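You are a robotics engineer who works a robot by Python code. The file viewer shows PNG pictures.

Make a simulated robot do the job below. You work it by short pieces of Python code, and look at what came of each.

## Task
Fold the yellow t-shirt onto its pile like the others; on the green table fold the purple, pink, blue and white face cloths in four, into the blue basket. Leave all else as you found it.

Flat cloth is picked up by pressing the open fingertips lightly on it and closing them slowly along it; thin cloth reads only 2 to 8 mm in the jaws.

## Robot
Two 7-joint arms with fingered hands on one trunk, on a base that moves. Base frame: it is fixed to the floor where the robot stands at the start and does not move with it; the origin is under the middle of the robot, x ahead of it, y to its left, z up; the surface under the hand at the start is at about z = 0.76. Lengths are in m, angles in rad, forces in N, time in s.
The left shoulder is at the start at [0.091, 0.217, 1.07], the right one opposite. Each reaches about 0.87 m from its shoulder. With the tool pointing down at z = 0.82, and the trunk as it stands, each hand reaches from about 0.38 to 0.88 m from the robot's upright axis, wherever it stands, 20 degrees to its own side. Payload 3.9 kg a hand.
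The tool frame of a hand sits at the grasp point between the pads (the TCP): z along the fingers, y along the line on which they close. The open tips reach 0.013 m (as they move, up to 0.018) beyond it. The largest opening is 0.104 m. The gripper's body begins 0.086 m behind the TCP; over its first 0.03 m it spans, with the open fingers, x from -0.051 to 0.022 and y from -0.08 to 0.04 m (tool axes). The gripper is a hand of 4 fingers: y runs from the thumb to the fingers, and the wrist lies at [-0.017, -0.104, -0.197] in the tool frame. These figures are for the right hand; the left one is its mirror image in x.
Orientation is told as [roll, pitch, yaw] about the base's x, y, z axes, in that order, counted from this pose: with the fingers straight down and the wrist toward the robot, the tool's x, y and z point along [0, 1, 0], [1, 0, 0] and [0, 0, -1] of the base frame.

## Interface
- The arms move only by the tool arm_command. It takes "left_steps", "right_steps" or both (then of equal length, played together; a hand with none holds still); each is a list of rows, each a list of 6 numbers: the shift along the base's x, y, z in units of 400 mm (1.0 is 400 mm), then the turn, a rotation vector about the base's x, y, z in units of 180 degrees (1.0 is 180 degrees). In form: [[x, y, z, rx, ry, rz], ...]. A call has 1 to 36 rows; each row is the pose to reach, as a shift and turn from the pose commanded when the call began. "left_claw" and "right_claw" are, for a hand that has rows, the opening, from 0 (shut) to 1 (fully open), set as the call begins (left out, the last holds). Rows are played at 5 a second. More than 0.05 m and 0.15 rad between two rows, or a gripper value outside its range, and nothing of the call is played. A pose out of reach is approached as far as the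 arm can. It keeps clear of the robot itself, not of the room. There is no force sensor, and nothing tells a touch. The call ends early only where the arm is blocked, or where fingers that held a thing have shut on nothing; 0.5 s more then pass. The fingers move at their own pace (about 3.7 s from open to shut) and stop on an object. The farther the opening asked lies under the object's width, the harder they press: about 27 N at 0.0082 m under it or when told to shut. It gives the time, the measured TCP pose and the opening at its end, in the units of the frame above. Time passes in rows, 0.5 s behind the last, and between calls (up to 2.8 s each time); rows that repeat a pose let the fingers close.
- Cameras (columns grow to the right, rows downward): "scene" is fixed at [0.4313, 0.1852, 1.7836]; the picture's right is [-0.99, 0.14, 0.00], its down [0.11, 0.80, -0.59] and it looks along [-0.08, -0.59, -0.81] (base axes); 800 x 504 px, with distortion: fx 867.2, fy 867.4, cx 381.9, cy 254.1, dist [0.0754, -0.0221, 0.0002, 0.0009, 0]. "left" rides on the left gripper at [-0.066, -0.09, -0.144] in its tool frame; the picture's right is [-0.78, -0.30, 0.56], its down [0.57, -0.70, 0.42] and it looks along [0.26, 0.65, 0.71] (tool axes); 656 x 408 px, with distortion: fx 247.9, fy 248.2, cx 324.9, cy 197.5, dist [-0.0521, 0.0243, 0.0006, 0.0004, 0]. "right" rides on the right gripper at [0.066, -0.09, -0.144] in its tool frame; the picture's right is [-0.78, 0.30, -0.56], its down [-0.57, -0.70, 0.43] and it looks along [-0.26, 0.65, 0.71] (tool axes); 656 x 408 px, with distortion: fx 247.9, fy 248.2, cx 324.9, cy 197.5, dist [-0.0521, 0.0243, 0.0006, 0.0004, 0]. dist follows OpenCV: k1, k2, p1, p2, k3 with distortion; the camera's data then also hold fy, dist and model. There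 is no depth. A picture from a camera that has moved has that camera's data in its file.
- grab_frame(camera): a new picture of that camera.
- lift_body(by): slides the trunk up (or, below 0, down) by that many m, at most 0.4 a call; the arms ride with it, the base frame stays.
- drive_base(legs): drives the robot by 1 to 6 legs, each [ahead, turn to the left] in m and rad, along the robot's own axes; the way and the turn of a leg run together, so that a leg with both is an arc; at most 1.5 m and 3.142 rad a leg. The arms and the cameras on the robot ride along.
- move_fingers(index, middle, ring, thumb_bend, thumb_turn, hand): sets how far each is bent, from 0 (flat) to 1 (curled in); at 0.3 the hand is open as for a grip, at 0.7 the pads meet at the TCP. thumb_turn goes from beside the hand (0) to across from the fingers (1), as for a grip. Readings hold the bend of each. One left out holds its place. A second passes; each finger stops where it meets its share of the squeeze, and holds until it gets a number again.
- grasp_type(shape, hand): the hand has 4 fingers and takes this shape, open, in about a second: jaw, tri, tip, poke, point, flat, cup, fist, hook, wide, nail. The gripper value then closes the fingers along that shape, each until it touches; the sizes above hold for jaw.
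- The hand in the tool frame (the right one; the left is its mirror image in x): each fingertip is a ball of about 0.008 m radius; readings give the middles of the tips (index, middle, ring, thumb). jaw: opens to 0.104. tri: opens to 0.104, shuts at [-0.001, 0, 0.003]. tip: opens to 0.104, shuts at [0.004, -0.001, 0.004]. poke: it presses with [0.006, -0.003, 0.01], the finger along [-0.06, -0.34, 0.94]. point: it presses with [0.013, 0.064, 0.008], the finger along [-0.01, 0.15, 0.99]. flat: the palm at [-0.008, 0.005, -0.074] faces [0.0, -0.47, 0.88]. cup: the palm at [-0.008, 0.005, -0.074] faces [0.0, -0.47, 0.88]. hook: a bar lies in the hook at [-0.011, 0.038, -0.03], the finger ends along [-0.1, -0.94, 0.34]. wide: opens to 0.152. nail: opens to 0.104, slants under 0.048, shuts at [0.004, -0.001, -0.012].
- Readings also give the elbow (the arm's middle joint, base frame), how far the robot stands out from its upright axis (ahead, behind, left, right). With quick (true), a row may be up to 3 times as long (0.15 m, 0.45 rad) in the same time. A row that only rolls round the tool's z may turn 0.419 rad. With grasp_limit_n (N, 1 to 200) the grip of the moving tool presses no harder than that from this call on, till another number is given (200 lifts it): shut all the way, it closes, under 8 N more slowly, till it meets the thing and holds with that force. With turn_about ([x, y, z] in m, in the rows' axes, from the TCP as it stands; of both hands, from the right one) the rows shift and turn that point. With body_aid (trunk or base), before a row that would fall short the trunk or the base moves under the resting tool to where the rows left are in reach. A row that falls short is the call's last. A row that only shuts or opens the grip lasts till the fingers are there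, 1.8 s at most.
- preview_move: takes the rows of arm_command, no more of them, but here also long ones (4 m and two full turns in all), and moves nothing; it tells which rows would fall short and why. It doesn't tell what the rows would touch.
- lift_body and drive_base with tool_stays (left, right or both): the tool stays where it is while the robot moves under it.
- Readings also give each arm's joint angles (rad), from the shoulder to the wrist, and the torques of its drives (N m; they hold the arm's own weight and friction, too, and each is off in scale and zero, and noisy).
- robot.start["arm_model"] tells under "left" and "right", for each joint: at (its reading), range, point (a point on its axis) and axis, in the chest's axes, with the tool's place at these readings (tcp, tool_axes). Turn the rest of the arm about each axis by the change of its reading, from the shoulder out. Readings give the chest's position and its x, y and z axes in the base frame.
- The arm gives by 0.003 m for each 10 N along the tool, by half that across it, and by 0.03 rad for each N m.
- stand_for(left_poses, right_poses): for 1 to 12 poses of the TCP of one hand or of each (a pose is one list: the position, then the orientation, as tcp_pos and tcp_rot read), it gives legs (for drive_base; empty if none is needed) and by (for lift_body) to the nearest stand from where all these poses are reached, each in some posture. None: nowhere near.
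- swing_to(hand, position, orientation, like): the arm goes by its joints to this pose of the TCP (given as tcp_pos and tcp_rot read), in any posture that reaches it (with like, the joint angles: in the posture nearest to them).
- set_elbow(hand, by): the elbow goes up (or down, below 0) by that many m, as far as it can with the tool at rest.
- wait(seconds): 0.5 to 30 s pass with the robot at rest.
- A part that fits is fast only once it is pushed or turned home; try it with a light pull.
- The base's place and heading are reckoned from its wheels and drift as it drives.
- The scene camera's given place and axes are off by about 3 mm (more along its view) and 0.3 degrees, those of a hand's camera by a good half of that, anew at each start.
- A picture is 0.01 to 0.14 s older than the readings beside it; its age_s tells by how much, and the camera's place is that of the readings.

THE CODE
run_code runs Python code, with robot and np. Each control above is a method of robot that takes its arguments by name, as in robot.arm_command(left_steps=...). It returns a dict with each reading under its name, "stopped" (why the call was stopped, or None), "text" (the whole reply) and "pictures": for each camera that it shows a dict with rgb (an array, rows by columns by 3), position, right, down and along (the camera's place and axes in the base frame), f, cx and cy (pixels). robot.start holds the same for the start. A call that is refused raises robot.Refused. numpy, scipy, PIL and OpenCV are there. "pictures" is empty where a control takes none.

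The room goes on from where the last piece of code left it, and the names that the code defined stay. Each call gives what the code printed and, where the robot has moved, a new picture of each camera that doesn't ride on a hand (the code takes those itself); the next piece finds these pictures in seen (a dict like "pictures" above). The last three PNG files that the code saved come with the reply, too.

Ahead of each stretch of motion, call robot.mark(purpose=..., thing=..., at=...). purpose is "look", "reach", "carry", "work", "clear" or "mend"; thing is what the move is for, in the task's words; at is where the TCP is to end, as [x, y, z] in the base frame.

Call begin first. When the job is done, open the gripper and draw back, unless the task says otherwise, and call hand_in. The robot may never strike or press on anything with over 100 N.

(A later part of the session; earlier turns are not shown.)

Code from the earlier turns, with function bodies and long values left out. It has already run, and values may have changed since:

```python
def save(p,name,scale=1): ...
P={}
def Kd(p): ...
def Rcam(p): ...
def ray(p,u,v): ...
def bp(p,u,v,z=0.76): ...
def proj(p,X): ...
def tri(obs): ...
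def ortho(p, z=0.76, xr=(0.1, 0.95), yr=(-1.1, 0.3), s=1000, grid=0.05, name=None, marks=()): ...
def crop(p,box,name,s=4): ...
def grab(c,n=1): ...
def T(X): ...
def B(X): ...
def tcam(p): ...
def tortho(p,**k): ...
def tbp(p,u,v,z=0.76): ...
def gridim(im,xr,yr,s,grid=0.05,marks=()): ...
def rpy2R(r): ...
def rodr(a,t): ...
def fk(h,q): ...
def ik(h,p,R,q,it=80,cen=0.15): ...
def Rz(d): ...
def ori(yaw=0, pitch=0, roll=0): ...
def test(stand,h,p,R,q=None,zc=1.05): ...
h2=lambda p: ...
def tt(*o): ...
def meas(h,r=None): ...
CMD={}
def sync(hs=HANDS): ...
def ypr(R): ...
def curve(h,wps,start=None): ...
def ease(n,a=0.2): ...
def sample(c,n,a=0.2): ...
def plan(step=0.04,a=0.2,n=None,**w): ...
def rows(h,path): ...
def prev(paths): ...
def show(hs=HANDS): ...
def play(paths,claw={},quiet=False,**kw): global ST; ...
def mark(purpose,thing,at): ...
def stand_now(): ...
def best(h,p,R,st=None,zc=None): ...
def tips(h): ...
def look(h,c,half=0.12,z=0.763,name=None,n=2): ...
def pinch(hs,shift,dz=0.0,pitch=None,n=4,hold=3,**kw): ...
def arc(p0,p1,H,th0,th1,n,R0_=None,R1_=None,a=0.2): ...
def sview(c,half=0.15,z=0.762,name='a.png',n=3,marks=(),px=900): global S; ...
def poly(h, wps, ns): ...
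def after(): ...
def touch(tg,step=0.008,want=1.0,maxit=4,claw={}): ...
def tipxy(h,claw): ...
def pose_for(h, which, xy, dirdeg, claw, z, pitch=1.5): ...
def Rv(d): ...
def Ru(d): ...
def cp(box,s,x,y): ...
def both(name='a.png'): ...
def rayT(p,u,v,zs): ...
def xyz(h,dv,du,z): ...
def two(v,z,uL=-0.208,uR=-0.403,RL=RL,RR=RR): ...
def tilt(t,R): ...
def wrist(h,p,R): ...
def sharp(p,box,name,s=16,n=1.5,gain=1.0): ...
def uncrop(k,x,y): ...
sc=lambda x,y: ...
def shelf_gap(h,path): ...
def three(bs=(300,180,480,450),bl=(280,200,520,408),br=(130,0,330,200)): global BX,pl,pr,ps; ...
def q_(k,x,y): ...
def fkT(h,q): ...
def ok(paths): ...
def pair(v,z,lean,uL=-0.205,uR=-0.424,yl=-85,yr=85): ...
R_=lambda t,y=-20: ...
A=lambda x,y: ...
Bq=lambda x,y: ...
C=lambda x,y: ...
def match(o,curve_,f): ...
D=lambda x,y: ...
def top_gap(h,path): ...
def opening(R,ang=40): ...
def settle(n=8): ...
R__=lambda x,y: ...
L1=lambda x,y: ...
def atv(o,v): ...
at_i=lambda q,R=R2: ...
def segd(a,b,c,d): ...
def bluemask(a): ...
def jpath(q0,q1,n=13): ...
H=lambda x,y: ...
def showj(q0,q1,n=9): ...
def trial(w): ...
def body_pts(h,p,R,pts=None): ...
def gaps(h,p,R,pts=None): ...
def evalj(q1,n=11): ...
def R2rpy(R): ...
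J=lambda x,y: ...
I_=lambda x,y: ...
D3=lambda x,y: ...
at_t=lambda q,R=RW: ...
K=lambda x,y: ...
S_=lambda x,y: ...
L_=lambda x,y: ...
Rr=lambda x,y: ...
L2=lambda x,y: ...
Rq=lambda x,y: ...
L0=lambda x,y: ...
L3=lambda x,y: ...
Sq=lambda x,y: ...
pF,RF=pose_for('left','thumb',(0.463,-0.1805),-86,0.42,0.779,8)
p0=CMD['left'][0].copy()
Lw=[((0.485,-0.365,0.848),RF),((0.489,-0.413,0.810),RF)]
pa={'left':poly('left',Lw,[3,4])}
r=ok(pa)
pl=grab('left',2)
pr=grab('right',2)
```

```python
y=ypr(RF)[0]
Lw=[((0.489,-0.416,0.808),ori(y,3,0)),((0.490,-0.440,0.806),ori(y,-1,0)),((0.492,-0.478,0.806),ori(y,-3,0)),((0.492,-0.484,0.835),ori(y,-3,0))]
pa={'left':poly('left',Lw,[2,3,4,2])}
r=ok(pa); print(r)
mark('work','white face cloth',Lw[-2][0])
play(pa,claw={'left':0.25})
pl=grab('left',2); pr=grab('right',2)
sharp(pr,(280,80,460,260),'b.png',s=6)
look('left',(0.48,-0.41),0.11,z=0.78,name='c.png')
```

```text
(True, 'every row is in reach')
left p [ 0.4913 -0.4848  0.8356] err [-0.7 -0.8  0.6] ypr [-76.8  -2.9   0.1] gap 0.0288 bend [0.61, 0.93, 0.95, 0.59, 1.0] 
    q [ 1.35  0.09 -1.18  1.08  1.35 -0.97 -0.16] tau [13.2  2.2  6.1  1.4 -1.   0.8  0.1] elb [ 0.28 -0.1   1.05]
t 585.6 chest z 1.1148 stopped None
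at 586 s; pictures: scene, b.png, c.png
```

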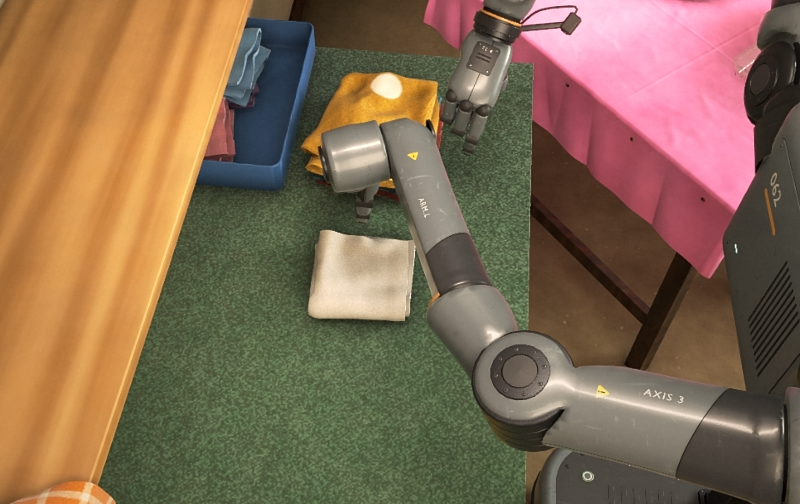

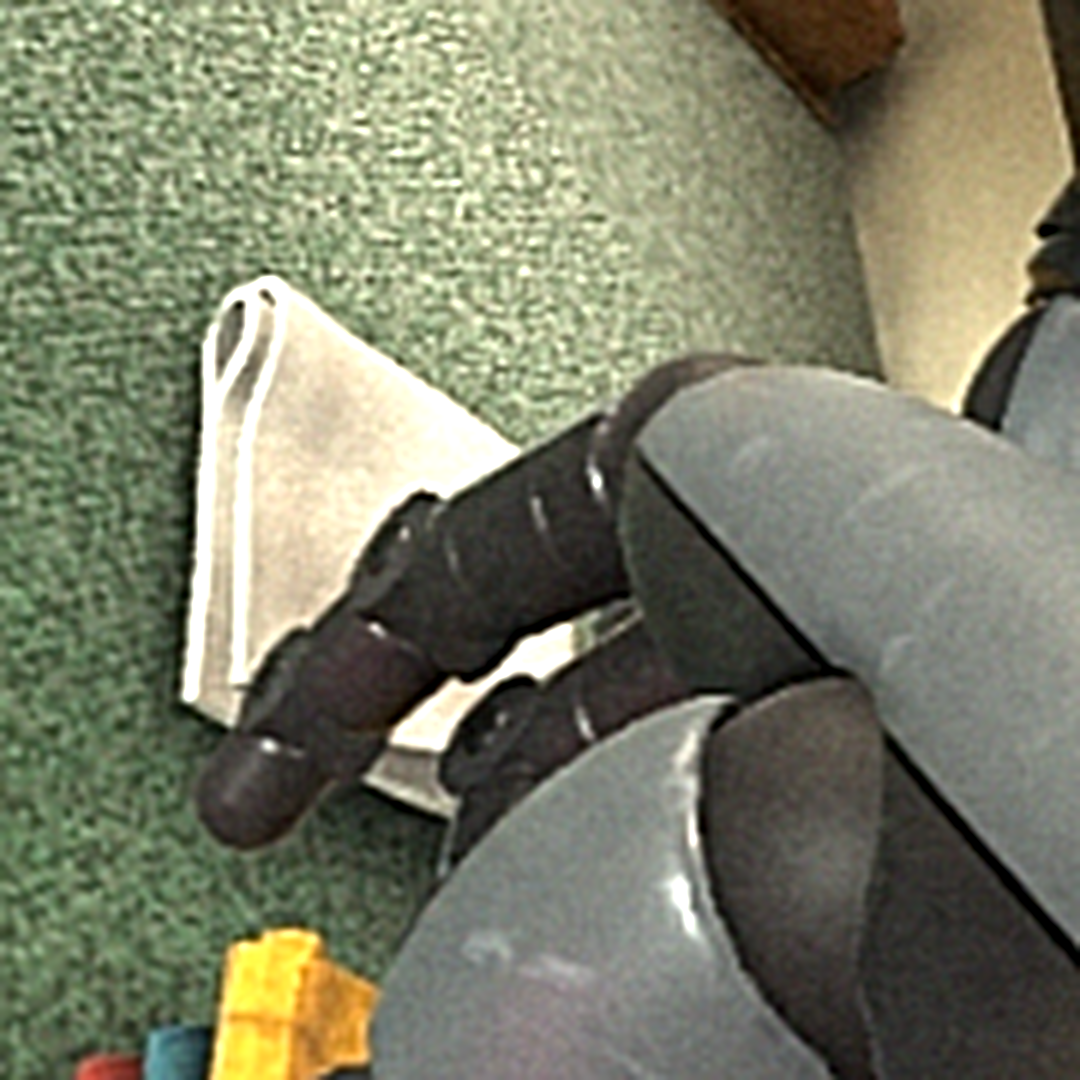

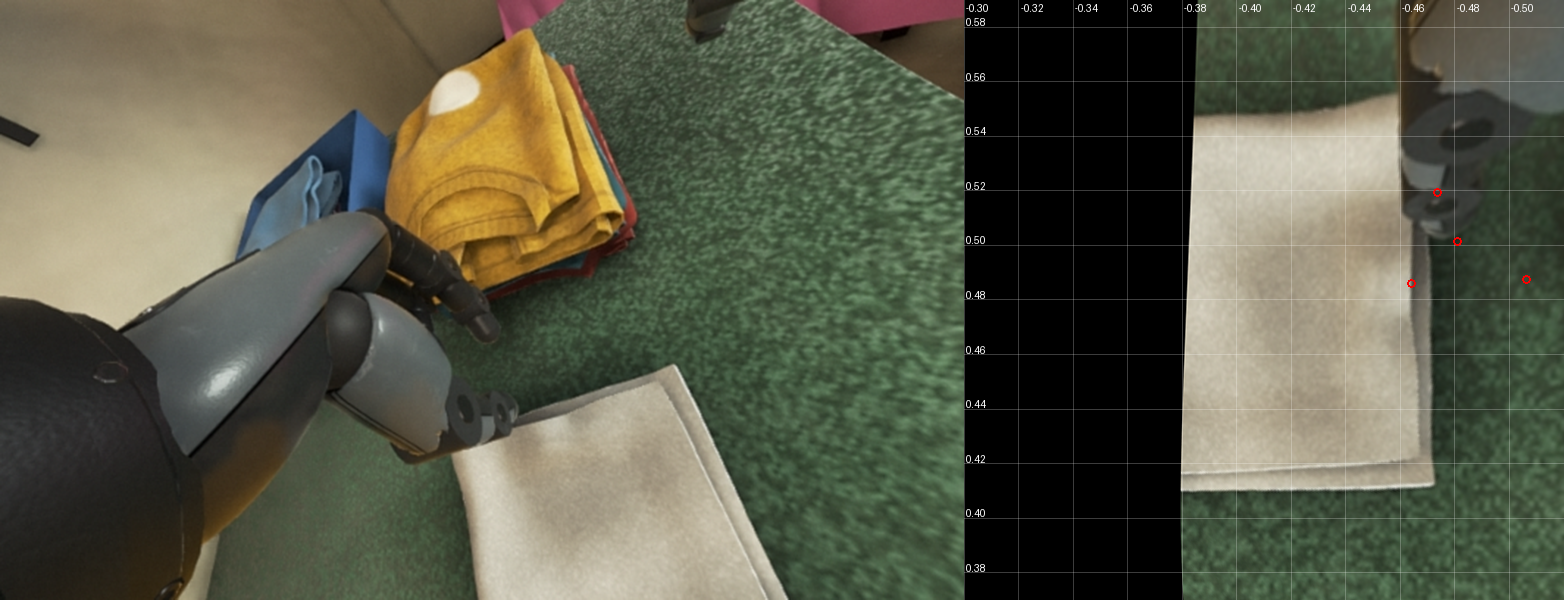

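```python
pP,RP=pose_for('right','index',(0.478,-0.3195),92,0.44,0.780,-10)
print(pP,ypr(RP))
pR=CMD['right'][0].copy(); RRw=CMD['right'][1].copy()
Lp=poly('left',[((0.48,-0.43,0.875),ori(-75,0,0)),((0.42,-0.10,0.895),ori(-58,12,-5))],[3,9])
Lp=Lp+[Lp[-1]]*3
Rp=[(pR,RRw)]*4+poly('right',[((0.44,-0.43,0.875),ori(80,-6,-3)),(np.array(pP)+np.array([0,0,0.055]),RP)],[6,5])
pa={'left':Lp,'right':Rp}
print(len(Lp),len(Rp),[round(float(np.linalg.norm(np.array(a[0])-np.array(b[0]))),3) for a,b in zip(Lp,Rp)])
r=ok(pa); print(r)
if r[0]:
    mark('reach','white face cloth',pP)
    play(pa)
    look('right',(0.478,-0.37),0.11,z=0.772,name='a.png')
    sview((0.47,-0.39),0.15,z=0.772,name='b.png')
    print(tips('right'))
```

```text
[ 0.484  -0.3492  0.78  ] [ 83.1136 -10.       0.    ]
15 15 [0.199, 0.207, 0.217, 0.243, 0.24, 0.238, 0.24, 0.243, 0.249, 0.257, 0.279, 0.302, 0.289, 0.276, 0.264]
(True, 'every row is in reach')
left p [ 0.419  -0.1007  0.8959] err [-1.  -0.7  0.9] ypr [-58.   11.9  -4.8] gap 0.0288 bend [0.61, 0.93, 0.95, 0.59, 1.0] 
    q [ 0.59  1.48 -0.67  2.25  1.72 -0.67 -0.22] tau [ 8.1  5.1  6.2 -0.  -0.9  1.1  0.1] elb [0.09 0.25 1.1 ]
right p [ 0.4826 -0.3494  0.8353] err [-1.4 -0.3  0.3] ypr [ 83.3 -10.    0. ] gap 0.0446 bend [0.53, 0.93, 0.95, 0.54, 1.0] 
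    q [ 0.91  0.87 -0.86  1.76  1.48 -1.29 -0.53] tau [16.9  4.  11.   2.  -0.4  0.7 -0.1] elb [ 0.22 -0.64  1.03]
t 589.2 chest z 1.114 stopped None
[[ 0.4763 -0.321   0.8265]
 [ 0.4946 -0.3461  0.881 ]
 [ 0.512  -0.3498  0.8903]
 [ 0.4787 -0.3799  0.8376]]
at 589 s; pictures: scene, a.png, b.png
```

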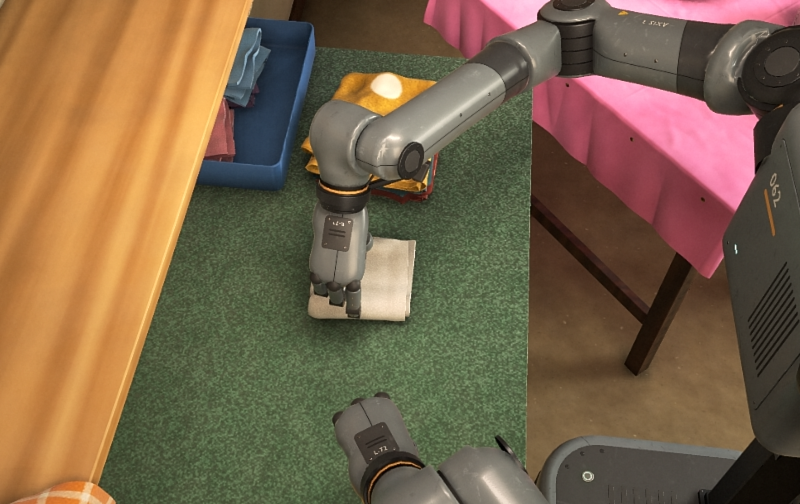

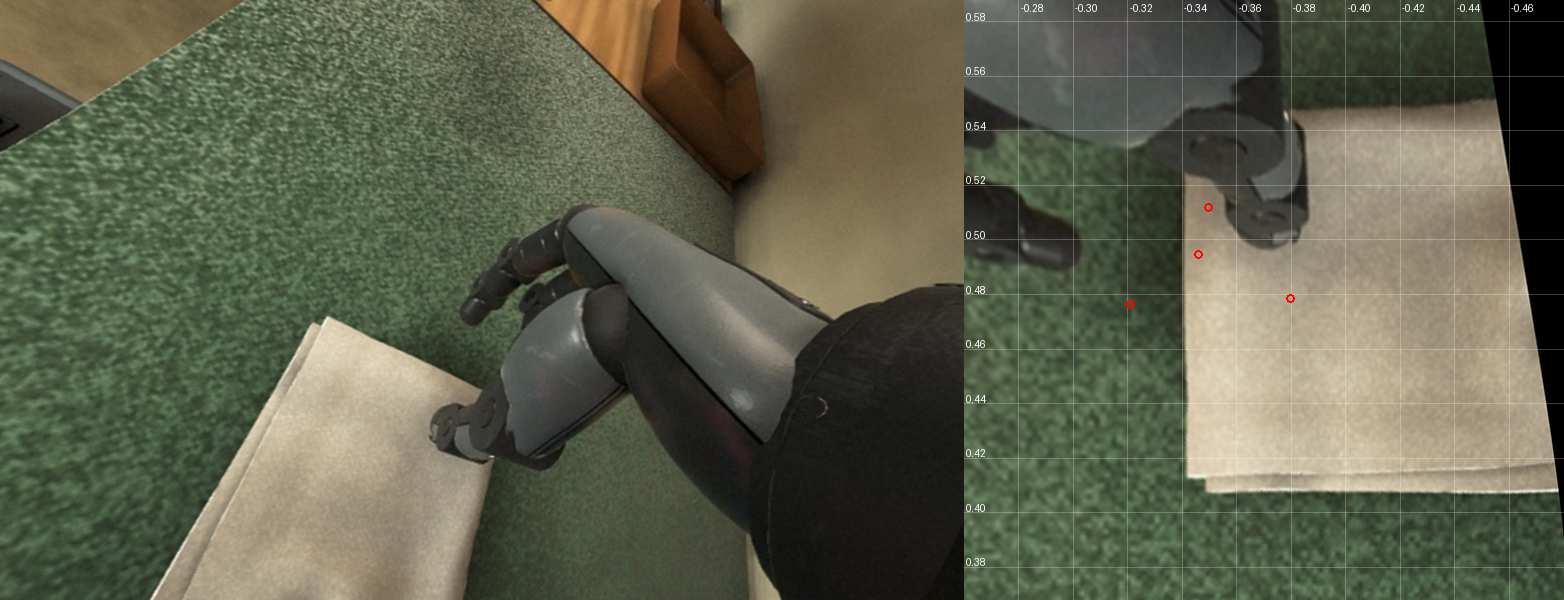

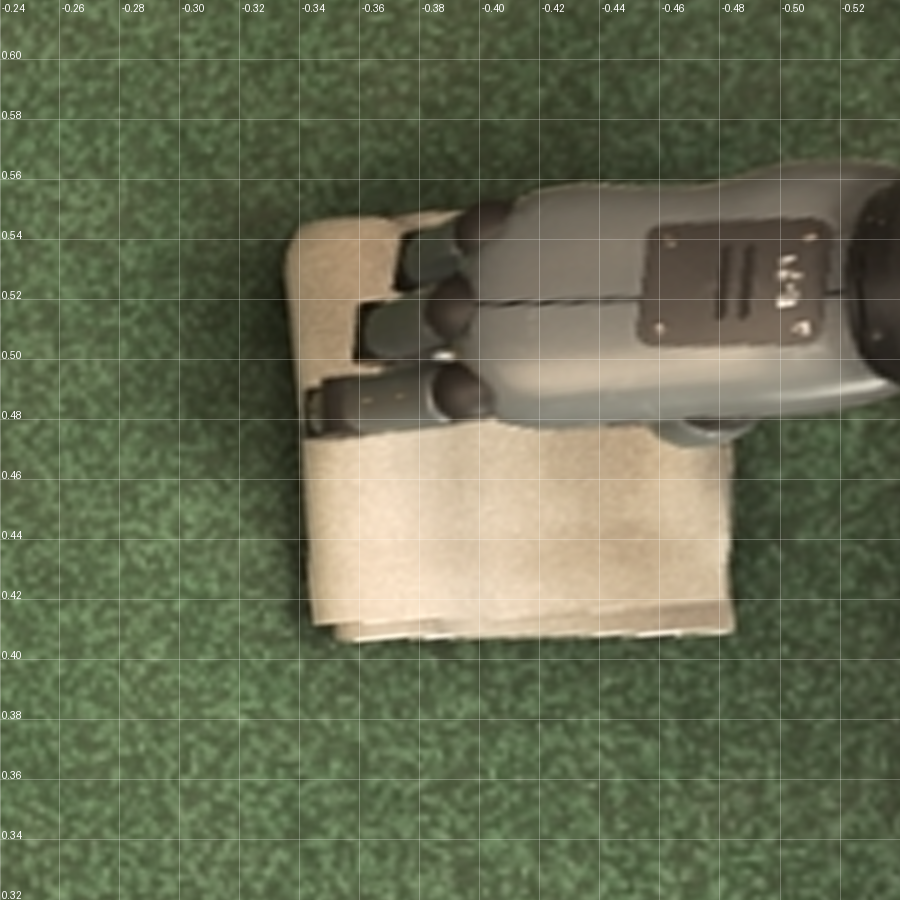

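```python
pP,RP=pose_for('right','index',(0.479,-0.3280),92,0.44,0.780,-10)
mark('reach','white face cloth',pP)
touch({'right':(pP,RP)})
look('right',(0.478,-0.37),0.08,z=0.772,name='a.png')
pl=grab('left',2); print(proj(pl,B(CMD['right'][0])))
crop(pl,(0,0,656,408),'b.png',s=2)
print(tips('right'))
```

```text
z {'right': (np.float64(0.78), np.float64(0.4))}
  z {'right': (np.float64(0.7775), np.float64(1.2))}
right p [ 0.4843 -0.3573  0.7787] err [-0.7  0.4  1.2] ypr [ 83.3 -10.1  -0. ] gap 0.0449 bend [0.53, 0.93, 0.95, 0.54, 1.0] 
    q [ 0.84  0.84 -0.91  1.7   1.42 -1.21 -0.6 ] tau [16.8  3.7 10.2  2.  -0.4  0.5 -0.1] elb [ 0.21 -0.64  1.01]
t 592.1 chest z 1.114 stopped None
[[373.4574 148.9306]]
[[ 0.478  -0.3289  0.7699]
 [ 0.4963 -0.3539  0.8244]
 [ 0.5137 -0.3575  0.8337]
 [ 0.4804 -0.3877  0.7811]]
at 593 s; pictures: scene, a.png, b.png
```

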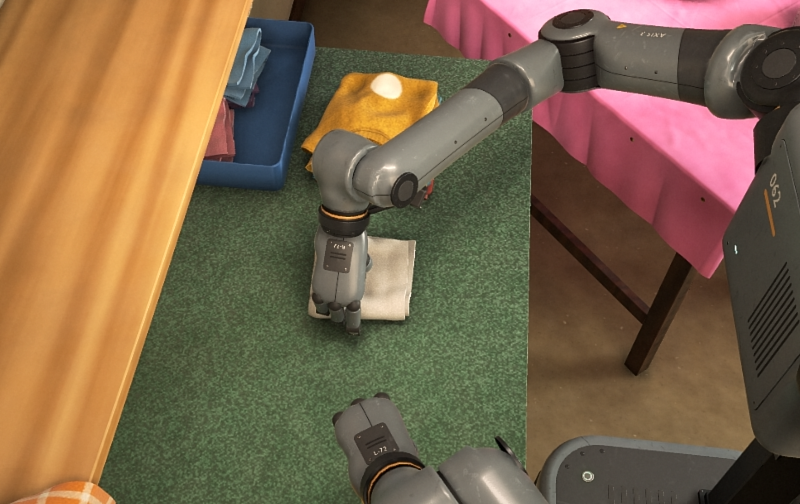

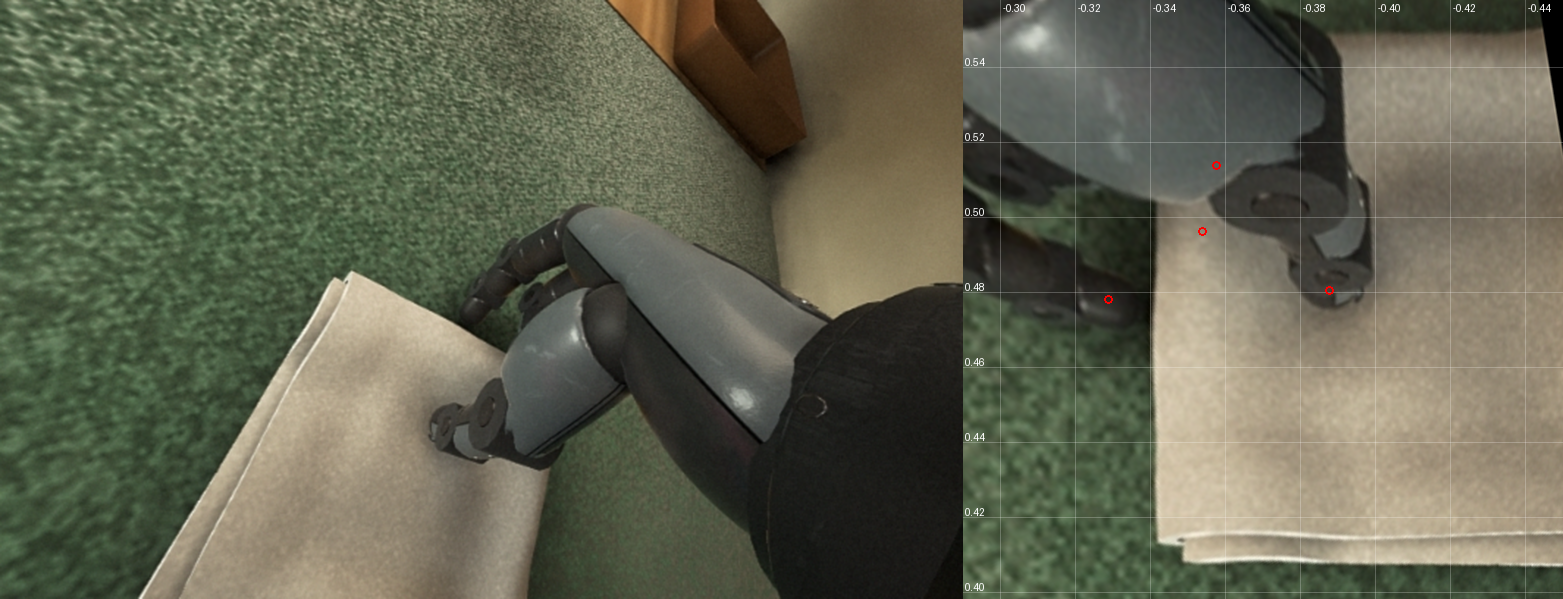

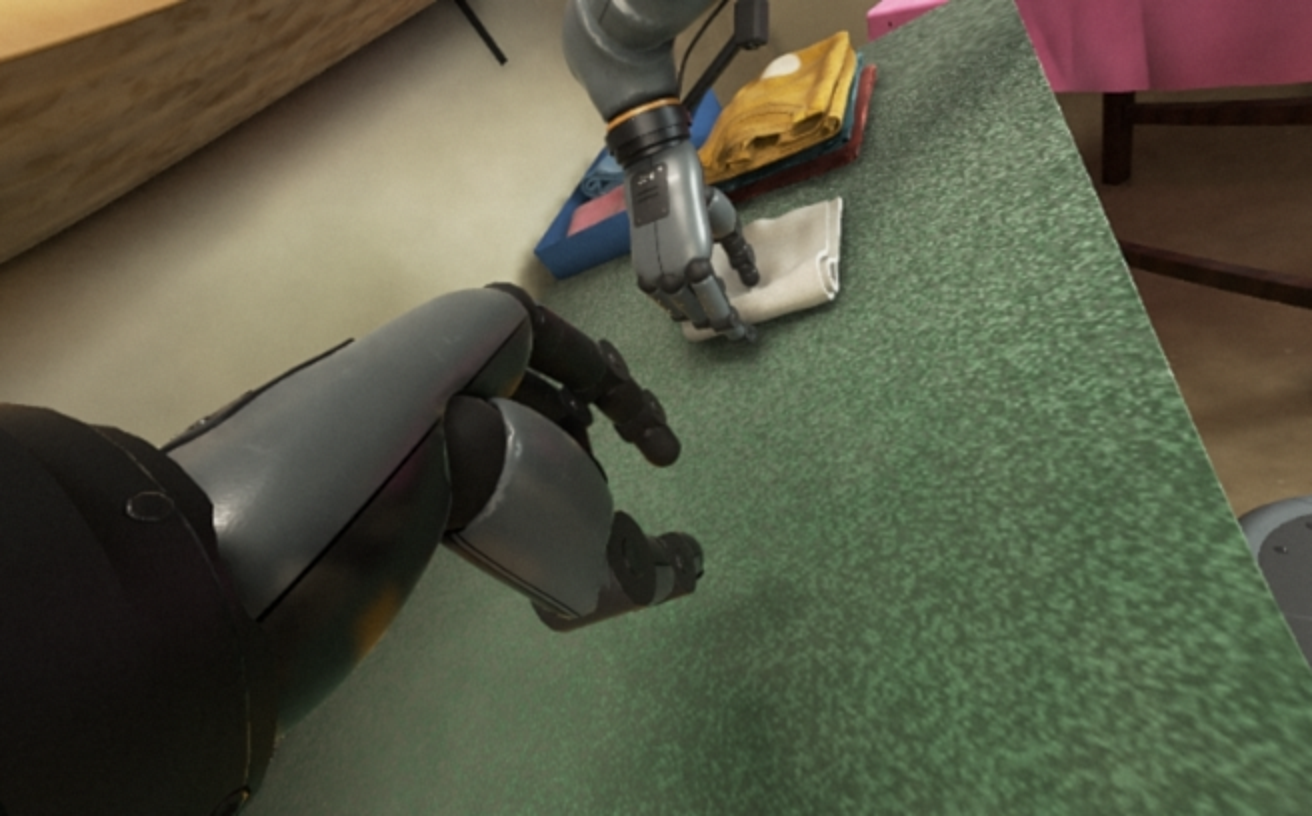

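```python
mark('work','white face cloth',CMD['right'][0])
pinch(['right'],-0.016,grasp_limit_n=13)
pr=grab('right',2); pl=grab('left',2)
sharp(pr,(140,150,400,340),'a.png',s=5)
sharp(pl,(300,70,450,200),'b.png',s=7)
```

```text
right p [ 0.4816 -0.373   0.7785] err [-1.5  0.5  1. ] ypr [ 83.3 -10.1  -0.1] gap 0.0094 bend [0.65, 0.93, 0.95, 0.64, 1.0] 
    q [ 0.82  0.87 -0.89  1.71  1.44 -1.21 -0.62] tau [16.2  3.8  9.7  1.9 -0.4  0.4 -0.1] elb [ 0.2  -0.65  1.01]
t 594.4 chest z 1.114 stopped None
at 595 s; pictures: scene, a.png, b.png
```

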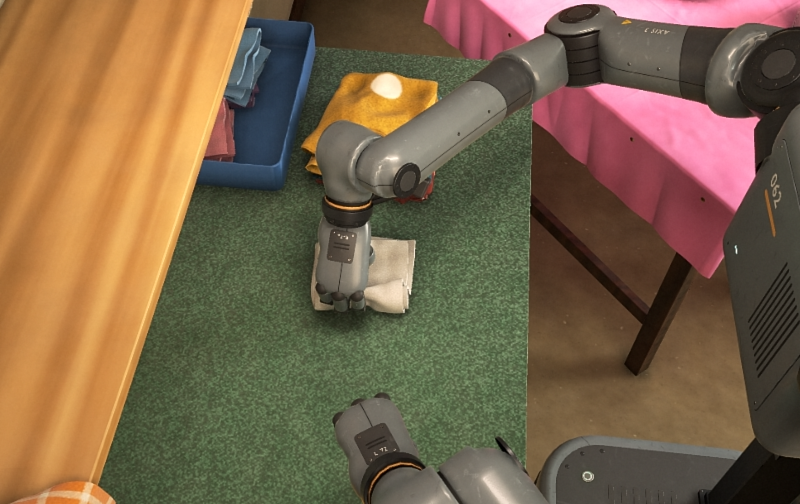

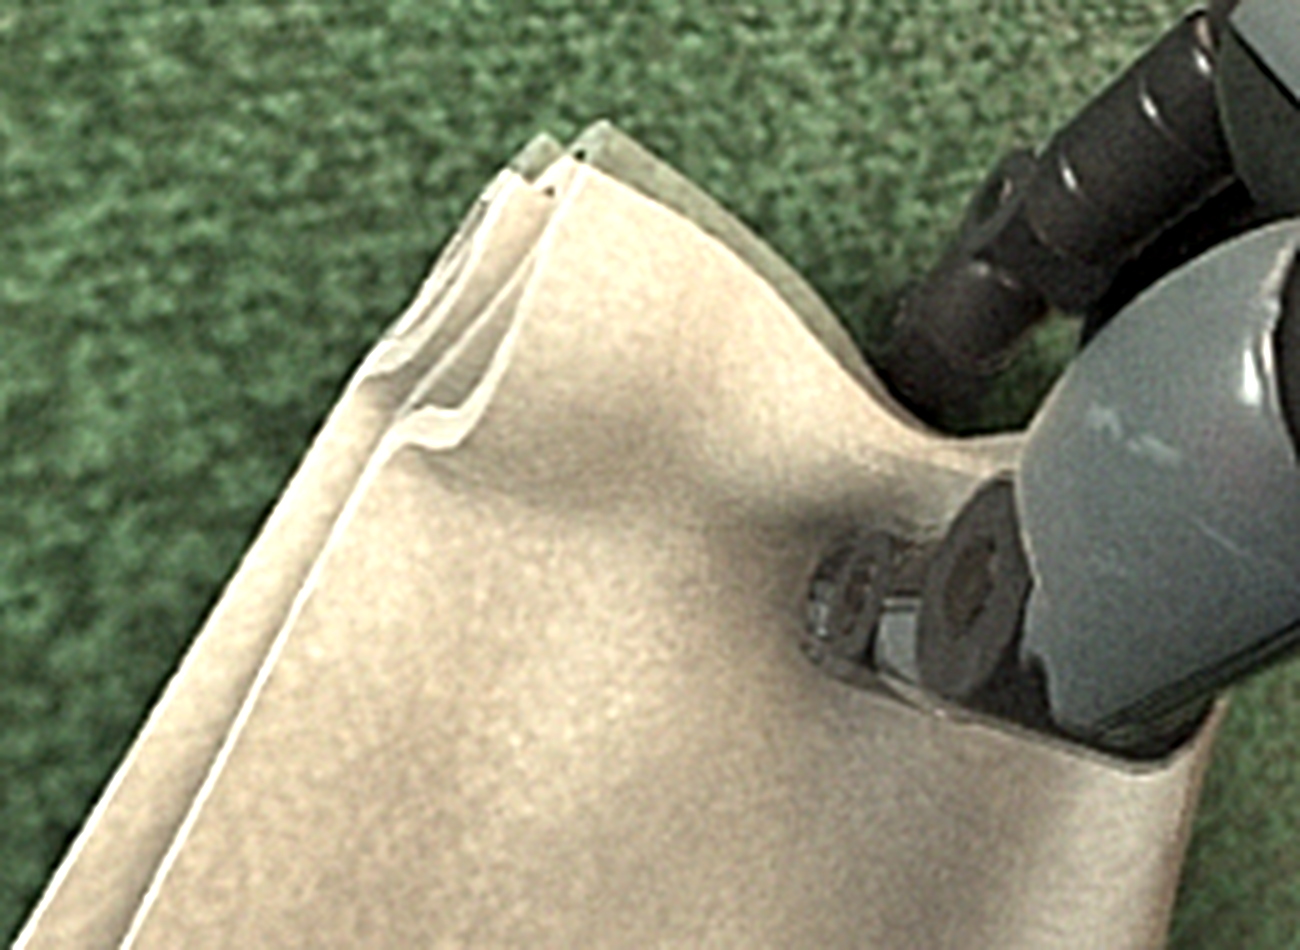

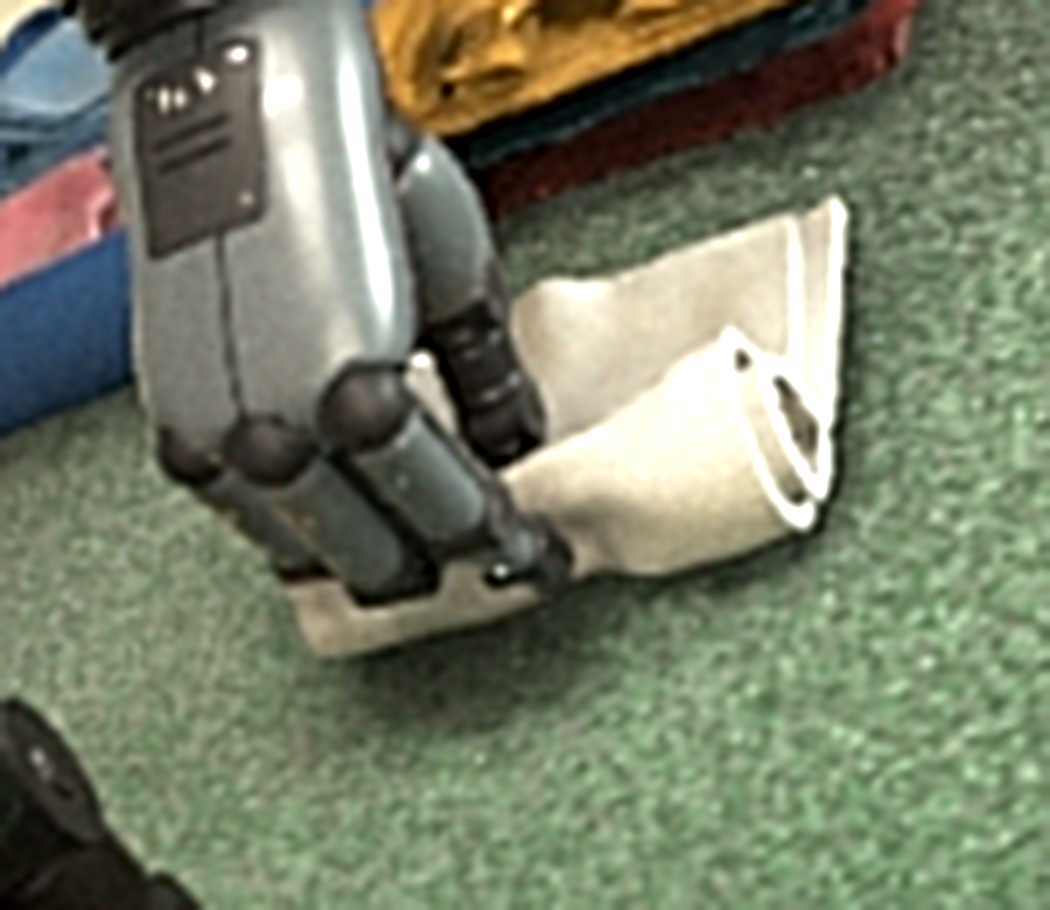

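```python
Rw=[((0.485,-0.385,0.885),ori(76,0,0)),((0.500,-0.40,0.955),ori(52,12,0)),((0.525,-0.43,0.978),ori(14,24,5)),((0.555,-0.458,0.975),R_(28))]
pa={'right':poly('right',Rw,[6,6,6,6])}
r=ok(pa); print(r); print(shelf_gap('right',pa['right'])); print(ypr(R_(28)))
if r[0]:
    mark('carry','white face cloth',Rw[-1][0])
    play(pa)
    settle(4)
    both('a.png')
```

```text
(True, 'every row is in reach')
[0.108 0.099 0.091 0.085 0.08  0.077 0.082 0.088 0.095 0.103 0.104 0.096 0.094 0.092 0.09  0.089 0.087 0.086 0.085 0.083 0.082 0.08  0.078 0.077]
[-22.4025  26.1779  10.3069]
right p [ 0.5542 -0.4574  0.9754] err [-0.8  0.6  0.4] ypr [-22.2  26.   10.4] gap 0.0038 bend [0.7, 1.0, 1.0, 0.66, 1.0] 
    q [ 0.54  0.89 -0.59  2.12  0.07 -1.4   1.34] tau [14.5  4.1  9.3  3.  -1.   0.5 -0.1] elb [ 0.15 -0.67  0.97]
t 600.2 chest z 1.1139 stopped None
at 601 s; pictures: scene, a.png
```

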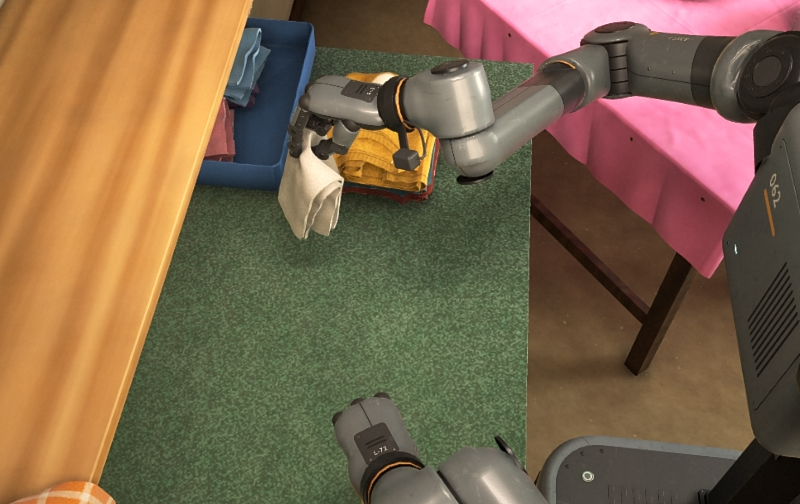

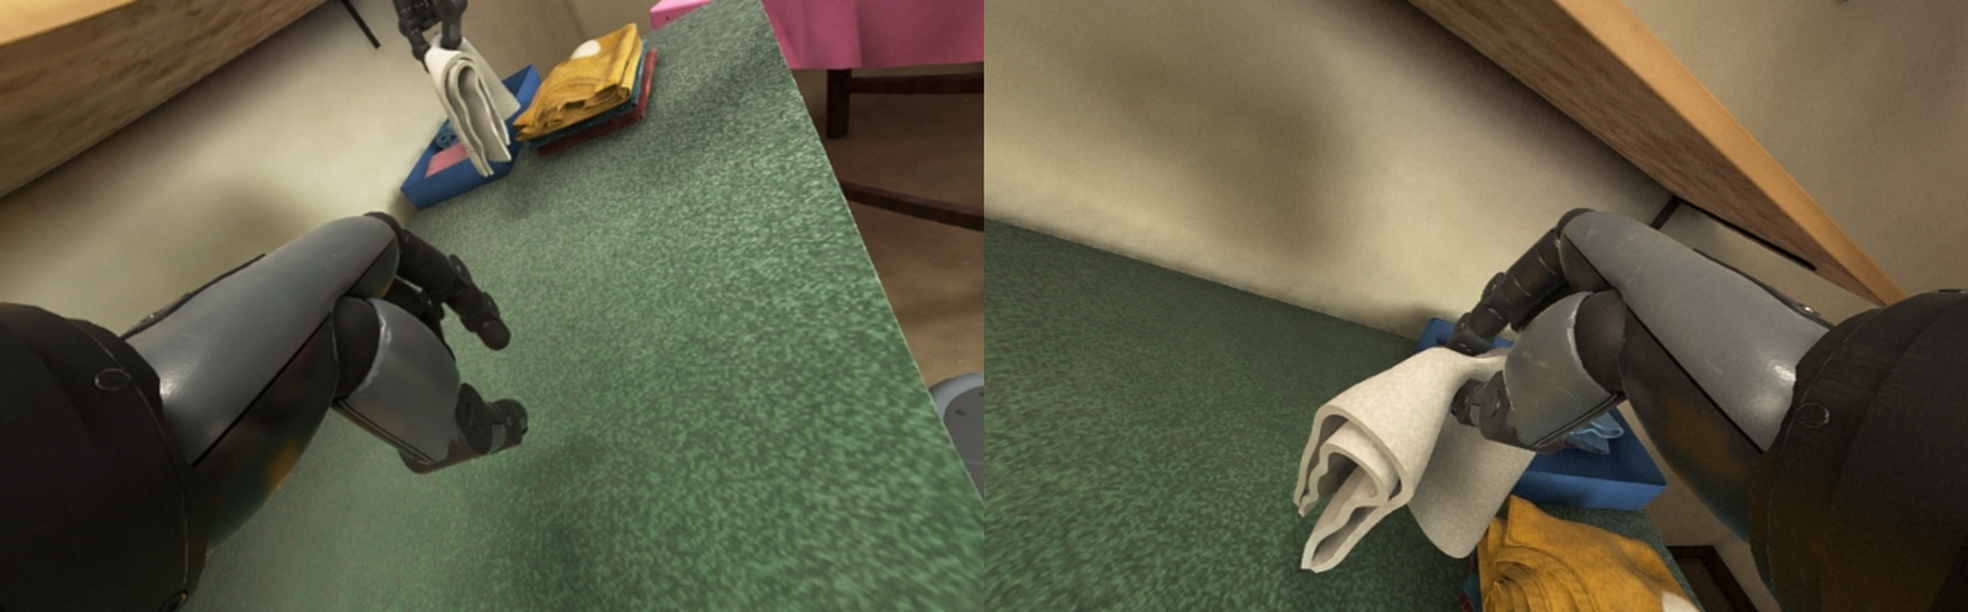

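```python
ps=grab('scene',2)
print('wall tip',tt((P['left'],489/1.5,177/1.5),(P['right'],(1301-984)/1.5,514/1.5)))
print('near tip',tt((P['left'],506/1.5,172/1.5),(P['right'],(1305-984)/1.5,569/1.5)))
print('right tip',tt((P['left'],520/1.5,110/1.5),(P['right'],(1460-984)/1.5,556/1.5)))
sharp(ps,(180,10,380,250),'a.png',s=5)
sharp(P['left'],(250,10,400,150),'b.png',s=8)
print(stand_now())
```

```text
wall tip (array([ 0.5654, -0.4206,  0.8332]), array([0.0057, 0.0057]))
near tip (array([ 0.54  , -0.426 ,  0.8285]), array([0.0086, 0.0086]))
right tip (array([ 0.5249, -0.5078,  0.864 ]), array([0.0042, 0.0042]))
((np.float64(-0.07983698940862066), np.float64(-0.24961861934192286), np.float64(-0.003114600707977925)), np.float64(1.1139))
at 601 s; pictures: a.png, b.png
```

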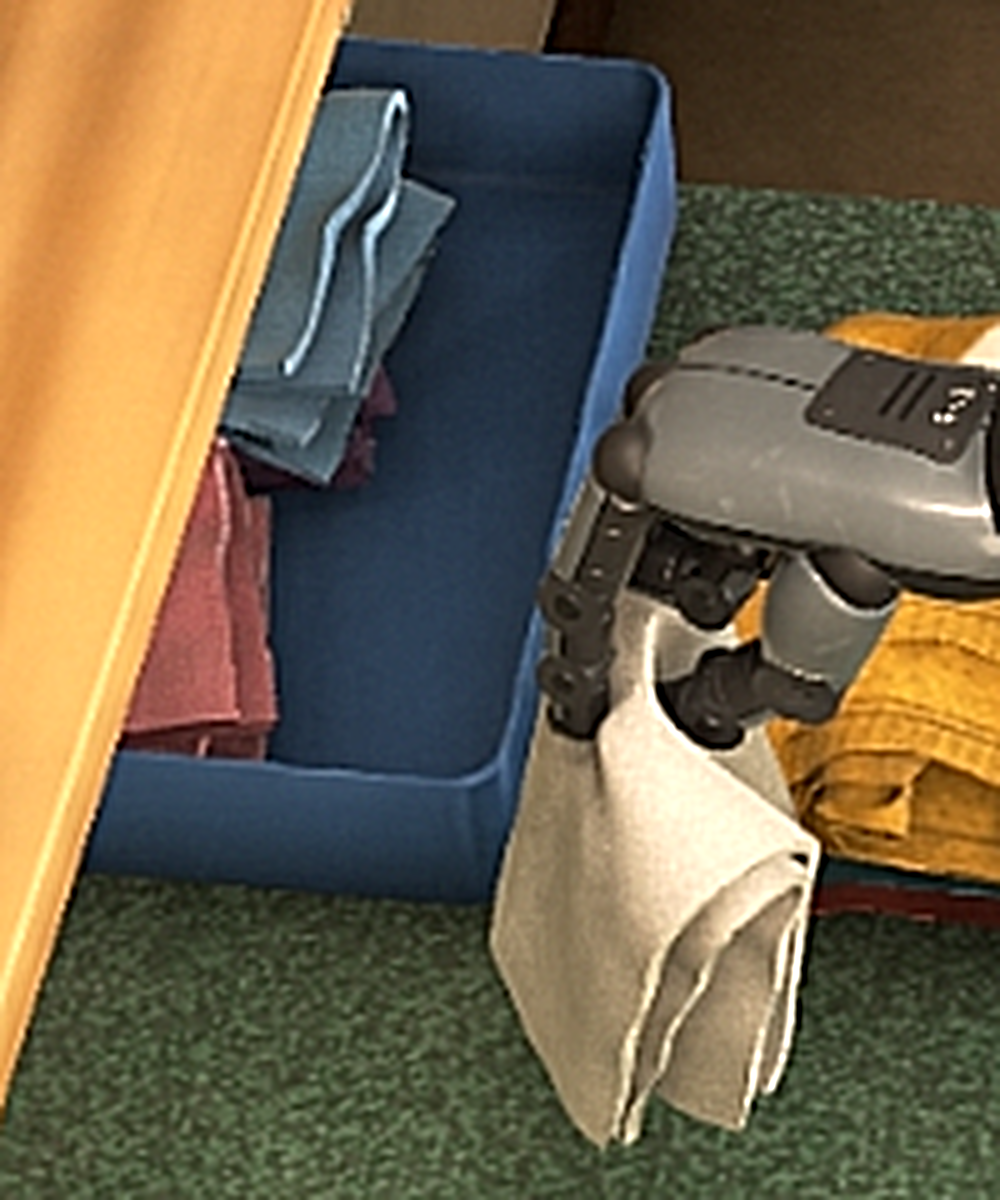

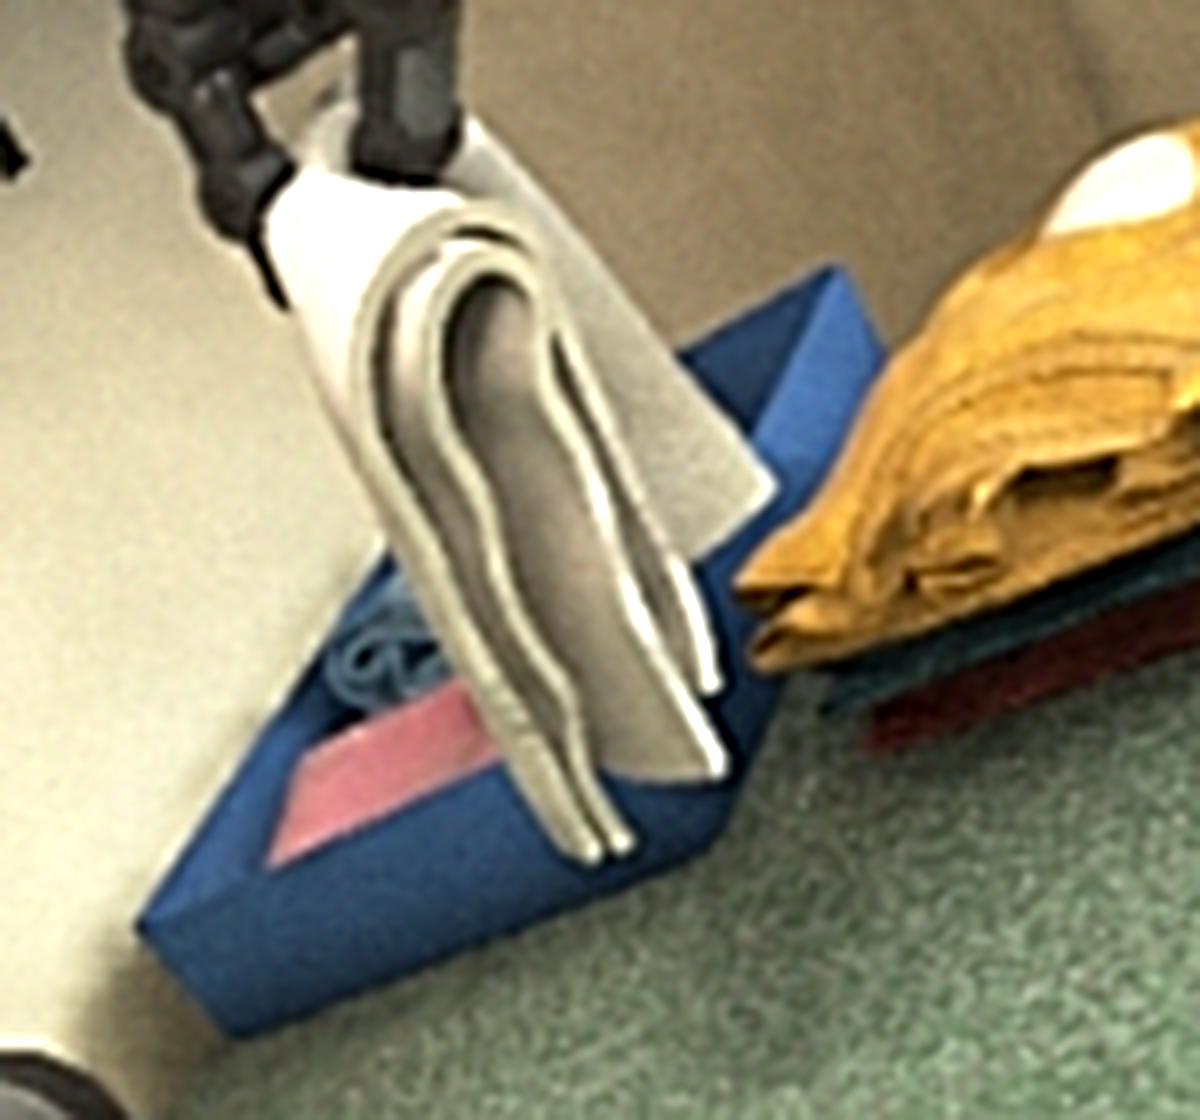

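```python
L=P['left'];Rr=P['right']
print(tt((ps,300,239),(L,323.75,117.5),(Rr,(1296-984)/1.5,503/1.5)))
print(tt((ps,306.4,238),(L,327.75,116.25),(Rr,(1301-984)/1.5,515/1.5)))
print(tt((ps,328.4,235.6),(L,339.75,106.9),(Rr,(1302-984)/1.5,567/1.5)))
print(tt((ps,335,228.4),(L,339,96.5),(Rr,(1317-984)/1.5,571/1.5)))
print('fold corner',tt((ps,342,181),(L,309,36),(Rr,(1400-984)/1.5,440/1.5)))
print('pink near edge',[tbp(ps,180+x/5,10+y/5,0.79) for x,y in [(275,720),(270,500),(235,720),(222,440)]])
print('blue corner',[tbp(ps,180+x/5,10+y/5,0.80) for x,y in [(330,485),(220,435)]])
```

```text
(array([ 0.5655, -0.4156,  0.8398]), array([0.0022, 0.0054, 0.0034]))
(array([ 0.5585, -0.4195,  0.8378]), array([0.0032, 0.0058, 0.0027]))
(array([ 0.5278, -0.4217,  0.8448]), array([0.003 , 0.0052, 0.0023]))
(array([ 0.5185, -0.4235,  0.8621]), array([0.0033, 0.0057, 0.0031]))
fold corner (array([ 0.5064, -0.4155,  0.9719]), array([0.0063, 0.0042, 0.0055]))
pink near edge [array([ 0.7014, -0.6061,  0.79  ]), array([ 0.7231, -0.7004,  0.79  ]), array([ 0.7137, -0.6047,  0.79  ]), array([ 0.7444, -0.7257,  0.79  ])]
blue corner [array([ 0.702 , -0.6994,  0.8   ]), array([ 0.7418, -0.7177,  0.8   ])]
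at 601 s; pictures: none, as the robot has not moved
```

```python
mark('carry','white face cloth',(0.666,-0.458,0.975))
ST=robot.drive_base(legs=[[0.111,0]]); after()
print(ST['stopped'], stand_now())
show()
pr=grab('right',2); crop(pr,(0,0,656,408),'a.png',s=2)
pl=grab('left',2); sharp(pl,(230,0,450,160),'b.png',s=6)
```

```text
stand [ 0.0275 -0.2495 -0.099 ] 1.1137
left p [ 0.5277 -0.1009  0.8958] err [0. 0. 0.] ypr [-58.1  11.9  -4.8] gap 0.0288 bend [0.61, 0.93, 0.95, 0.59, 1.0] 
    q [ 0.59  1.48 -0.67  2.25  1.72 -0.67 -0.22] tau [ 7.7  5.1  6.6  0.2 -0.9  1.2  0.1] elb [0.2  0.25 1.1 ]
right p [ 0.6614 -0.4585  0.976 ] err [0. 0. 0.] ypr [-22.2  26.   10.4] gap 0.0036 bend [0.7, 1.0, 1.0, 0.66, 1.0] 
    q [ 0.54  0.89 -0.59  2.12  0.08 -1.4   1.34] tau [14.1  4.1  9.6  3.1 -1.   0.6 -0.1] elb [ 0.26 -0.67  0.97]
t 602.7 chest z 1.1137 stopped None
None ((np.float64(0.027535636201969985), np.float64(-0.24952234116197444), np.float64(-0.0990400655269171)), np.float64(1.1137))
left p [ 0.5277 -0.1009  0.8958] err [0. 0. 0.] ypr [-58.1  11.9  -4.8] gap 0.0288 bend [0.61, 0.93, 0.95, 0.59, 1.0] 
    q [ 0.59  1.48 -0.67  2.25  1.72 -0.67 -0.22] tau [ 7.7  5.1  6.6  0.2 -0.9  1.2  0.1] elb [0.2  0.25 1.1 ]
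right p [ 0.6614 -0.4585  0.976 ] err [0. 0. 0.] ypr [-22.2  26.   10.4] gap 0.0036 bend [0.7, 1.0, 1.0, 0.66, 1.0] 
    q [ 0.54  0.89 -0.59  2.12  0.08 -1.4   1.34] tau [14.1  4.1  9.6  3.1 -1.   0.6 -0.1] elb [ 0.26 -0.67  0.97]
t 602.7 chest z 1.1137 stopped None
at 604 s; pictures: scene, a.png, b.png
```

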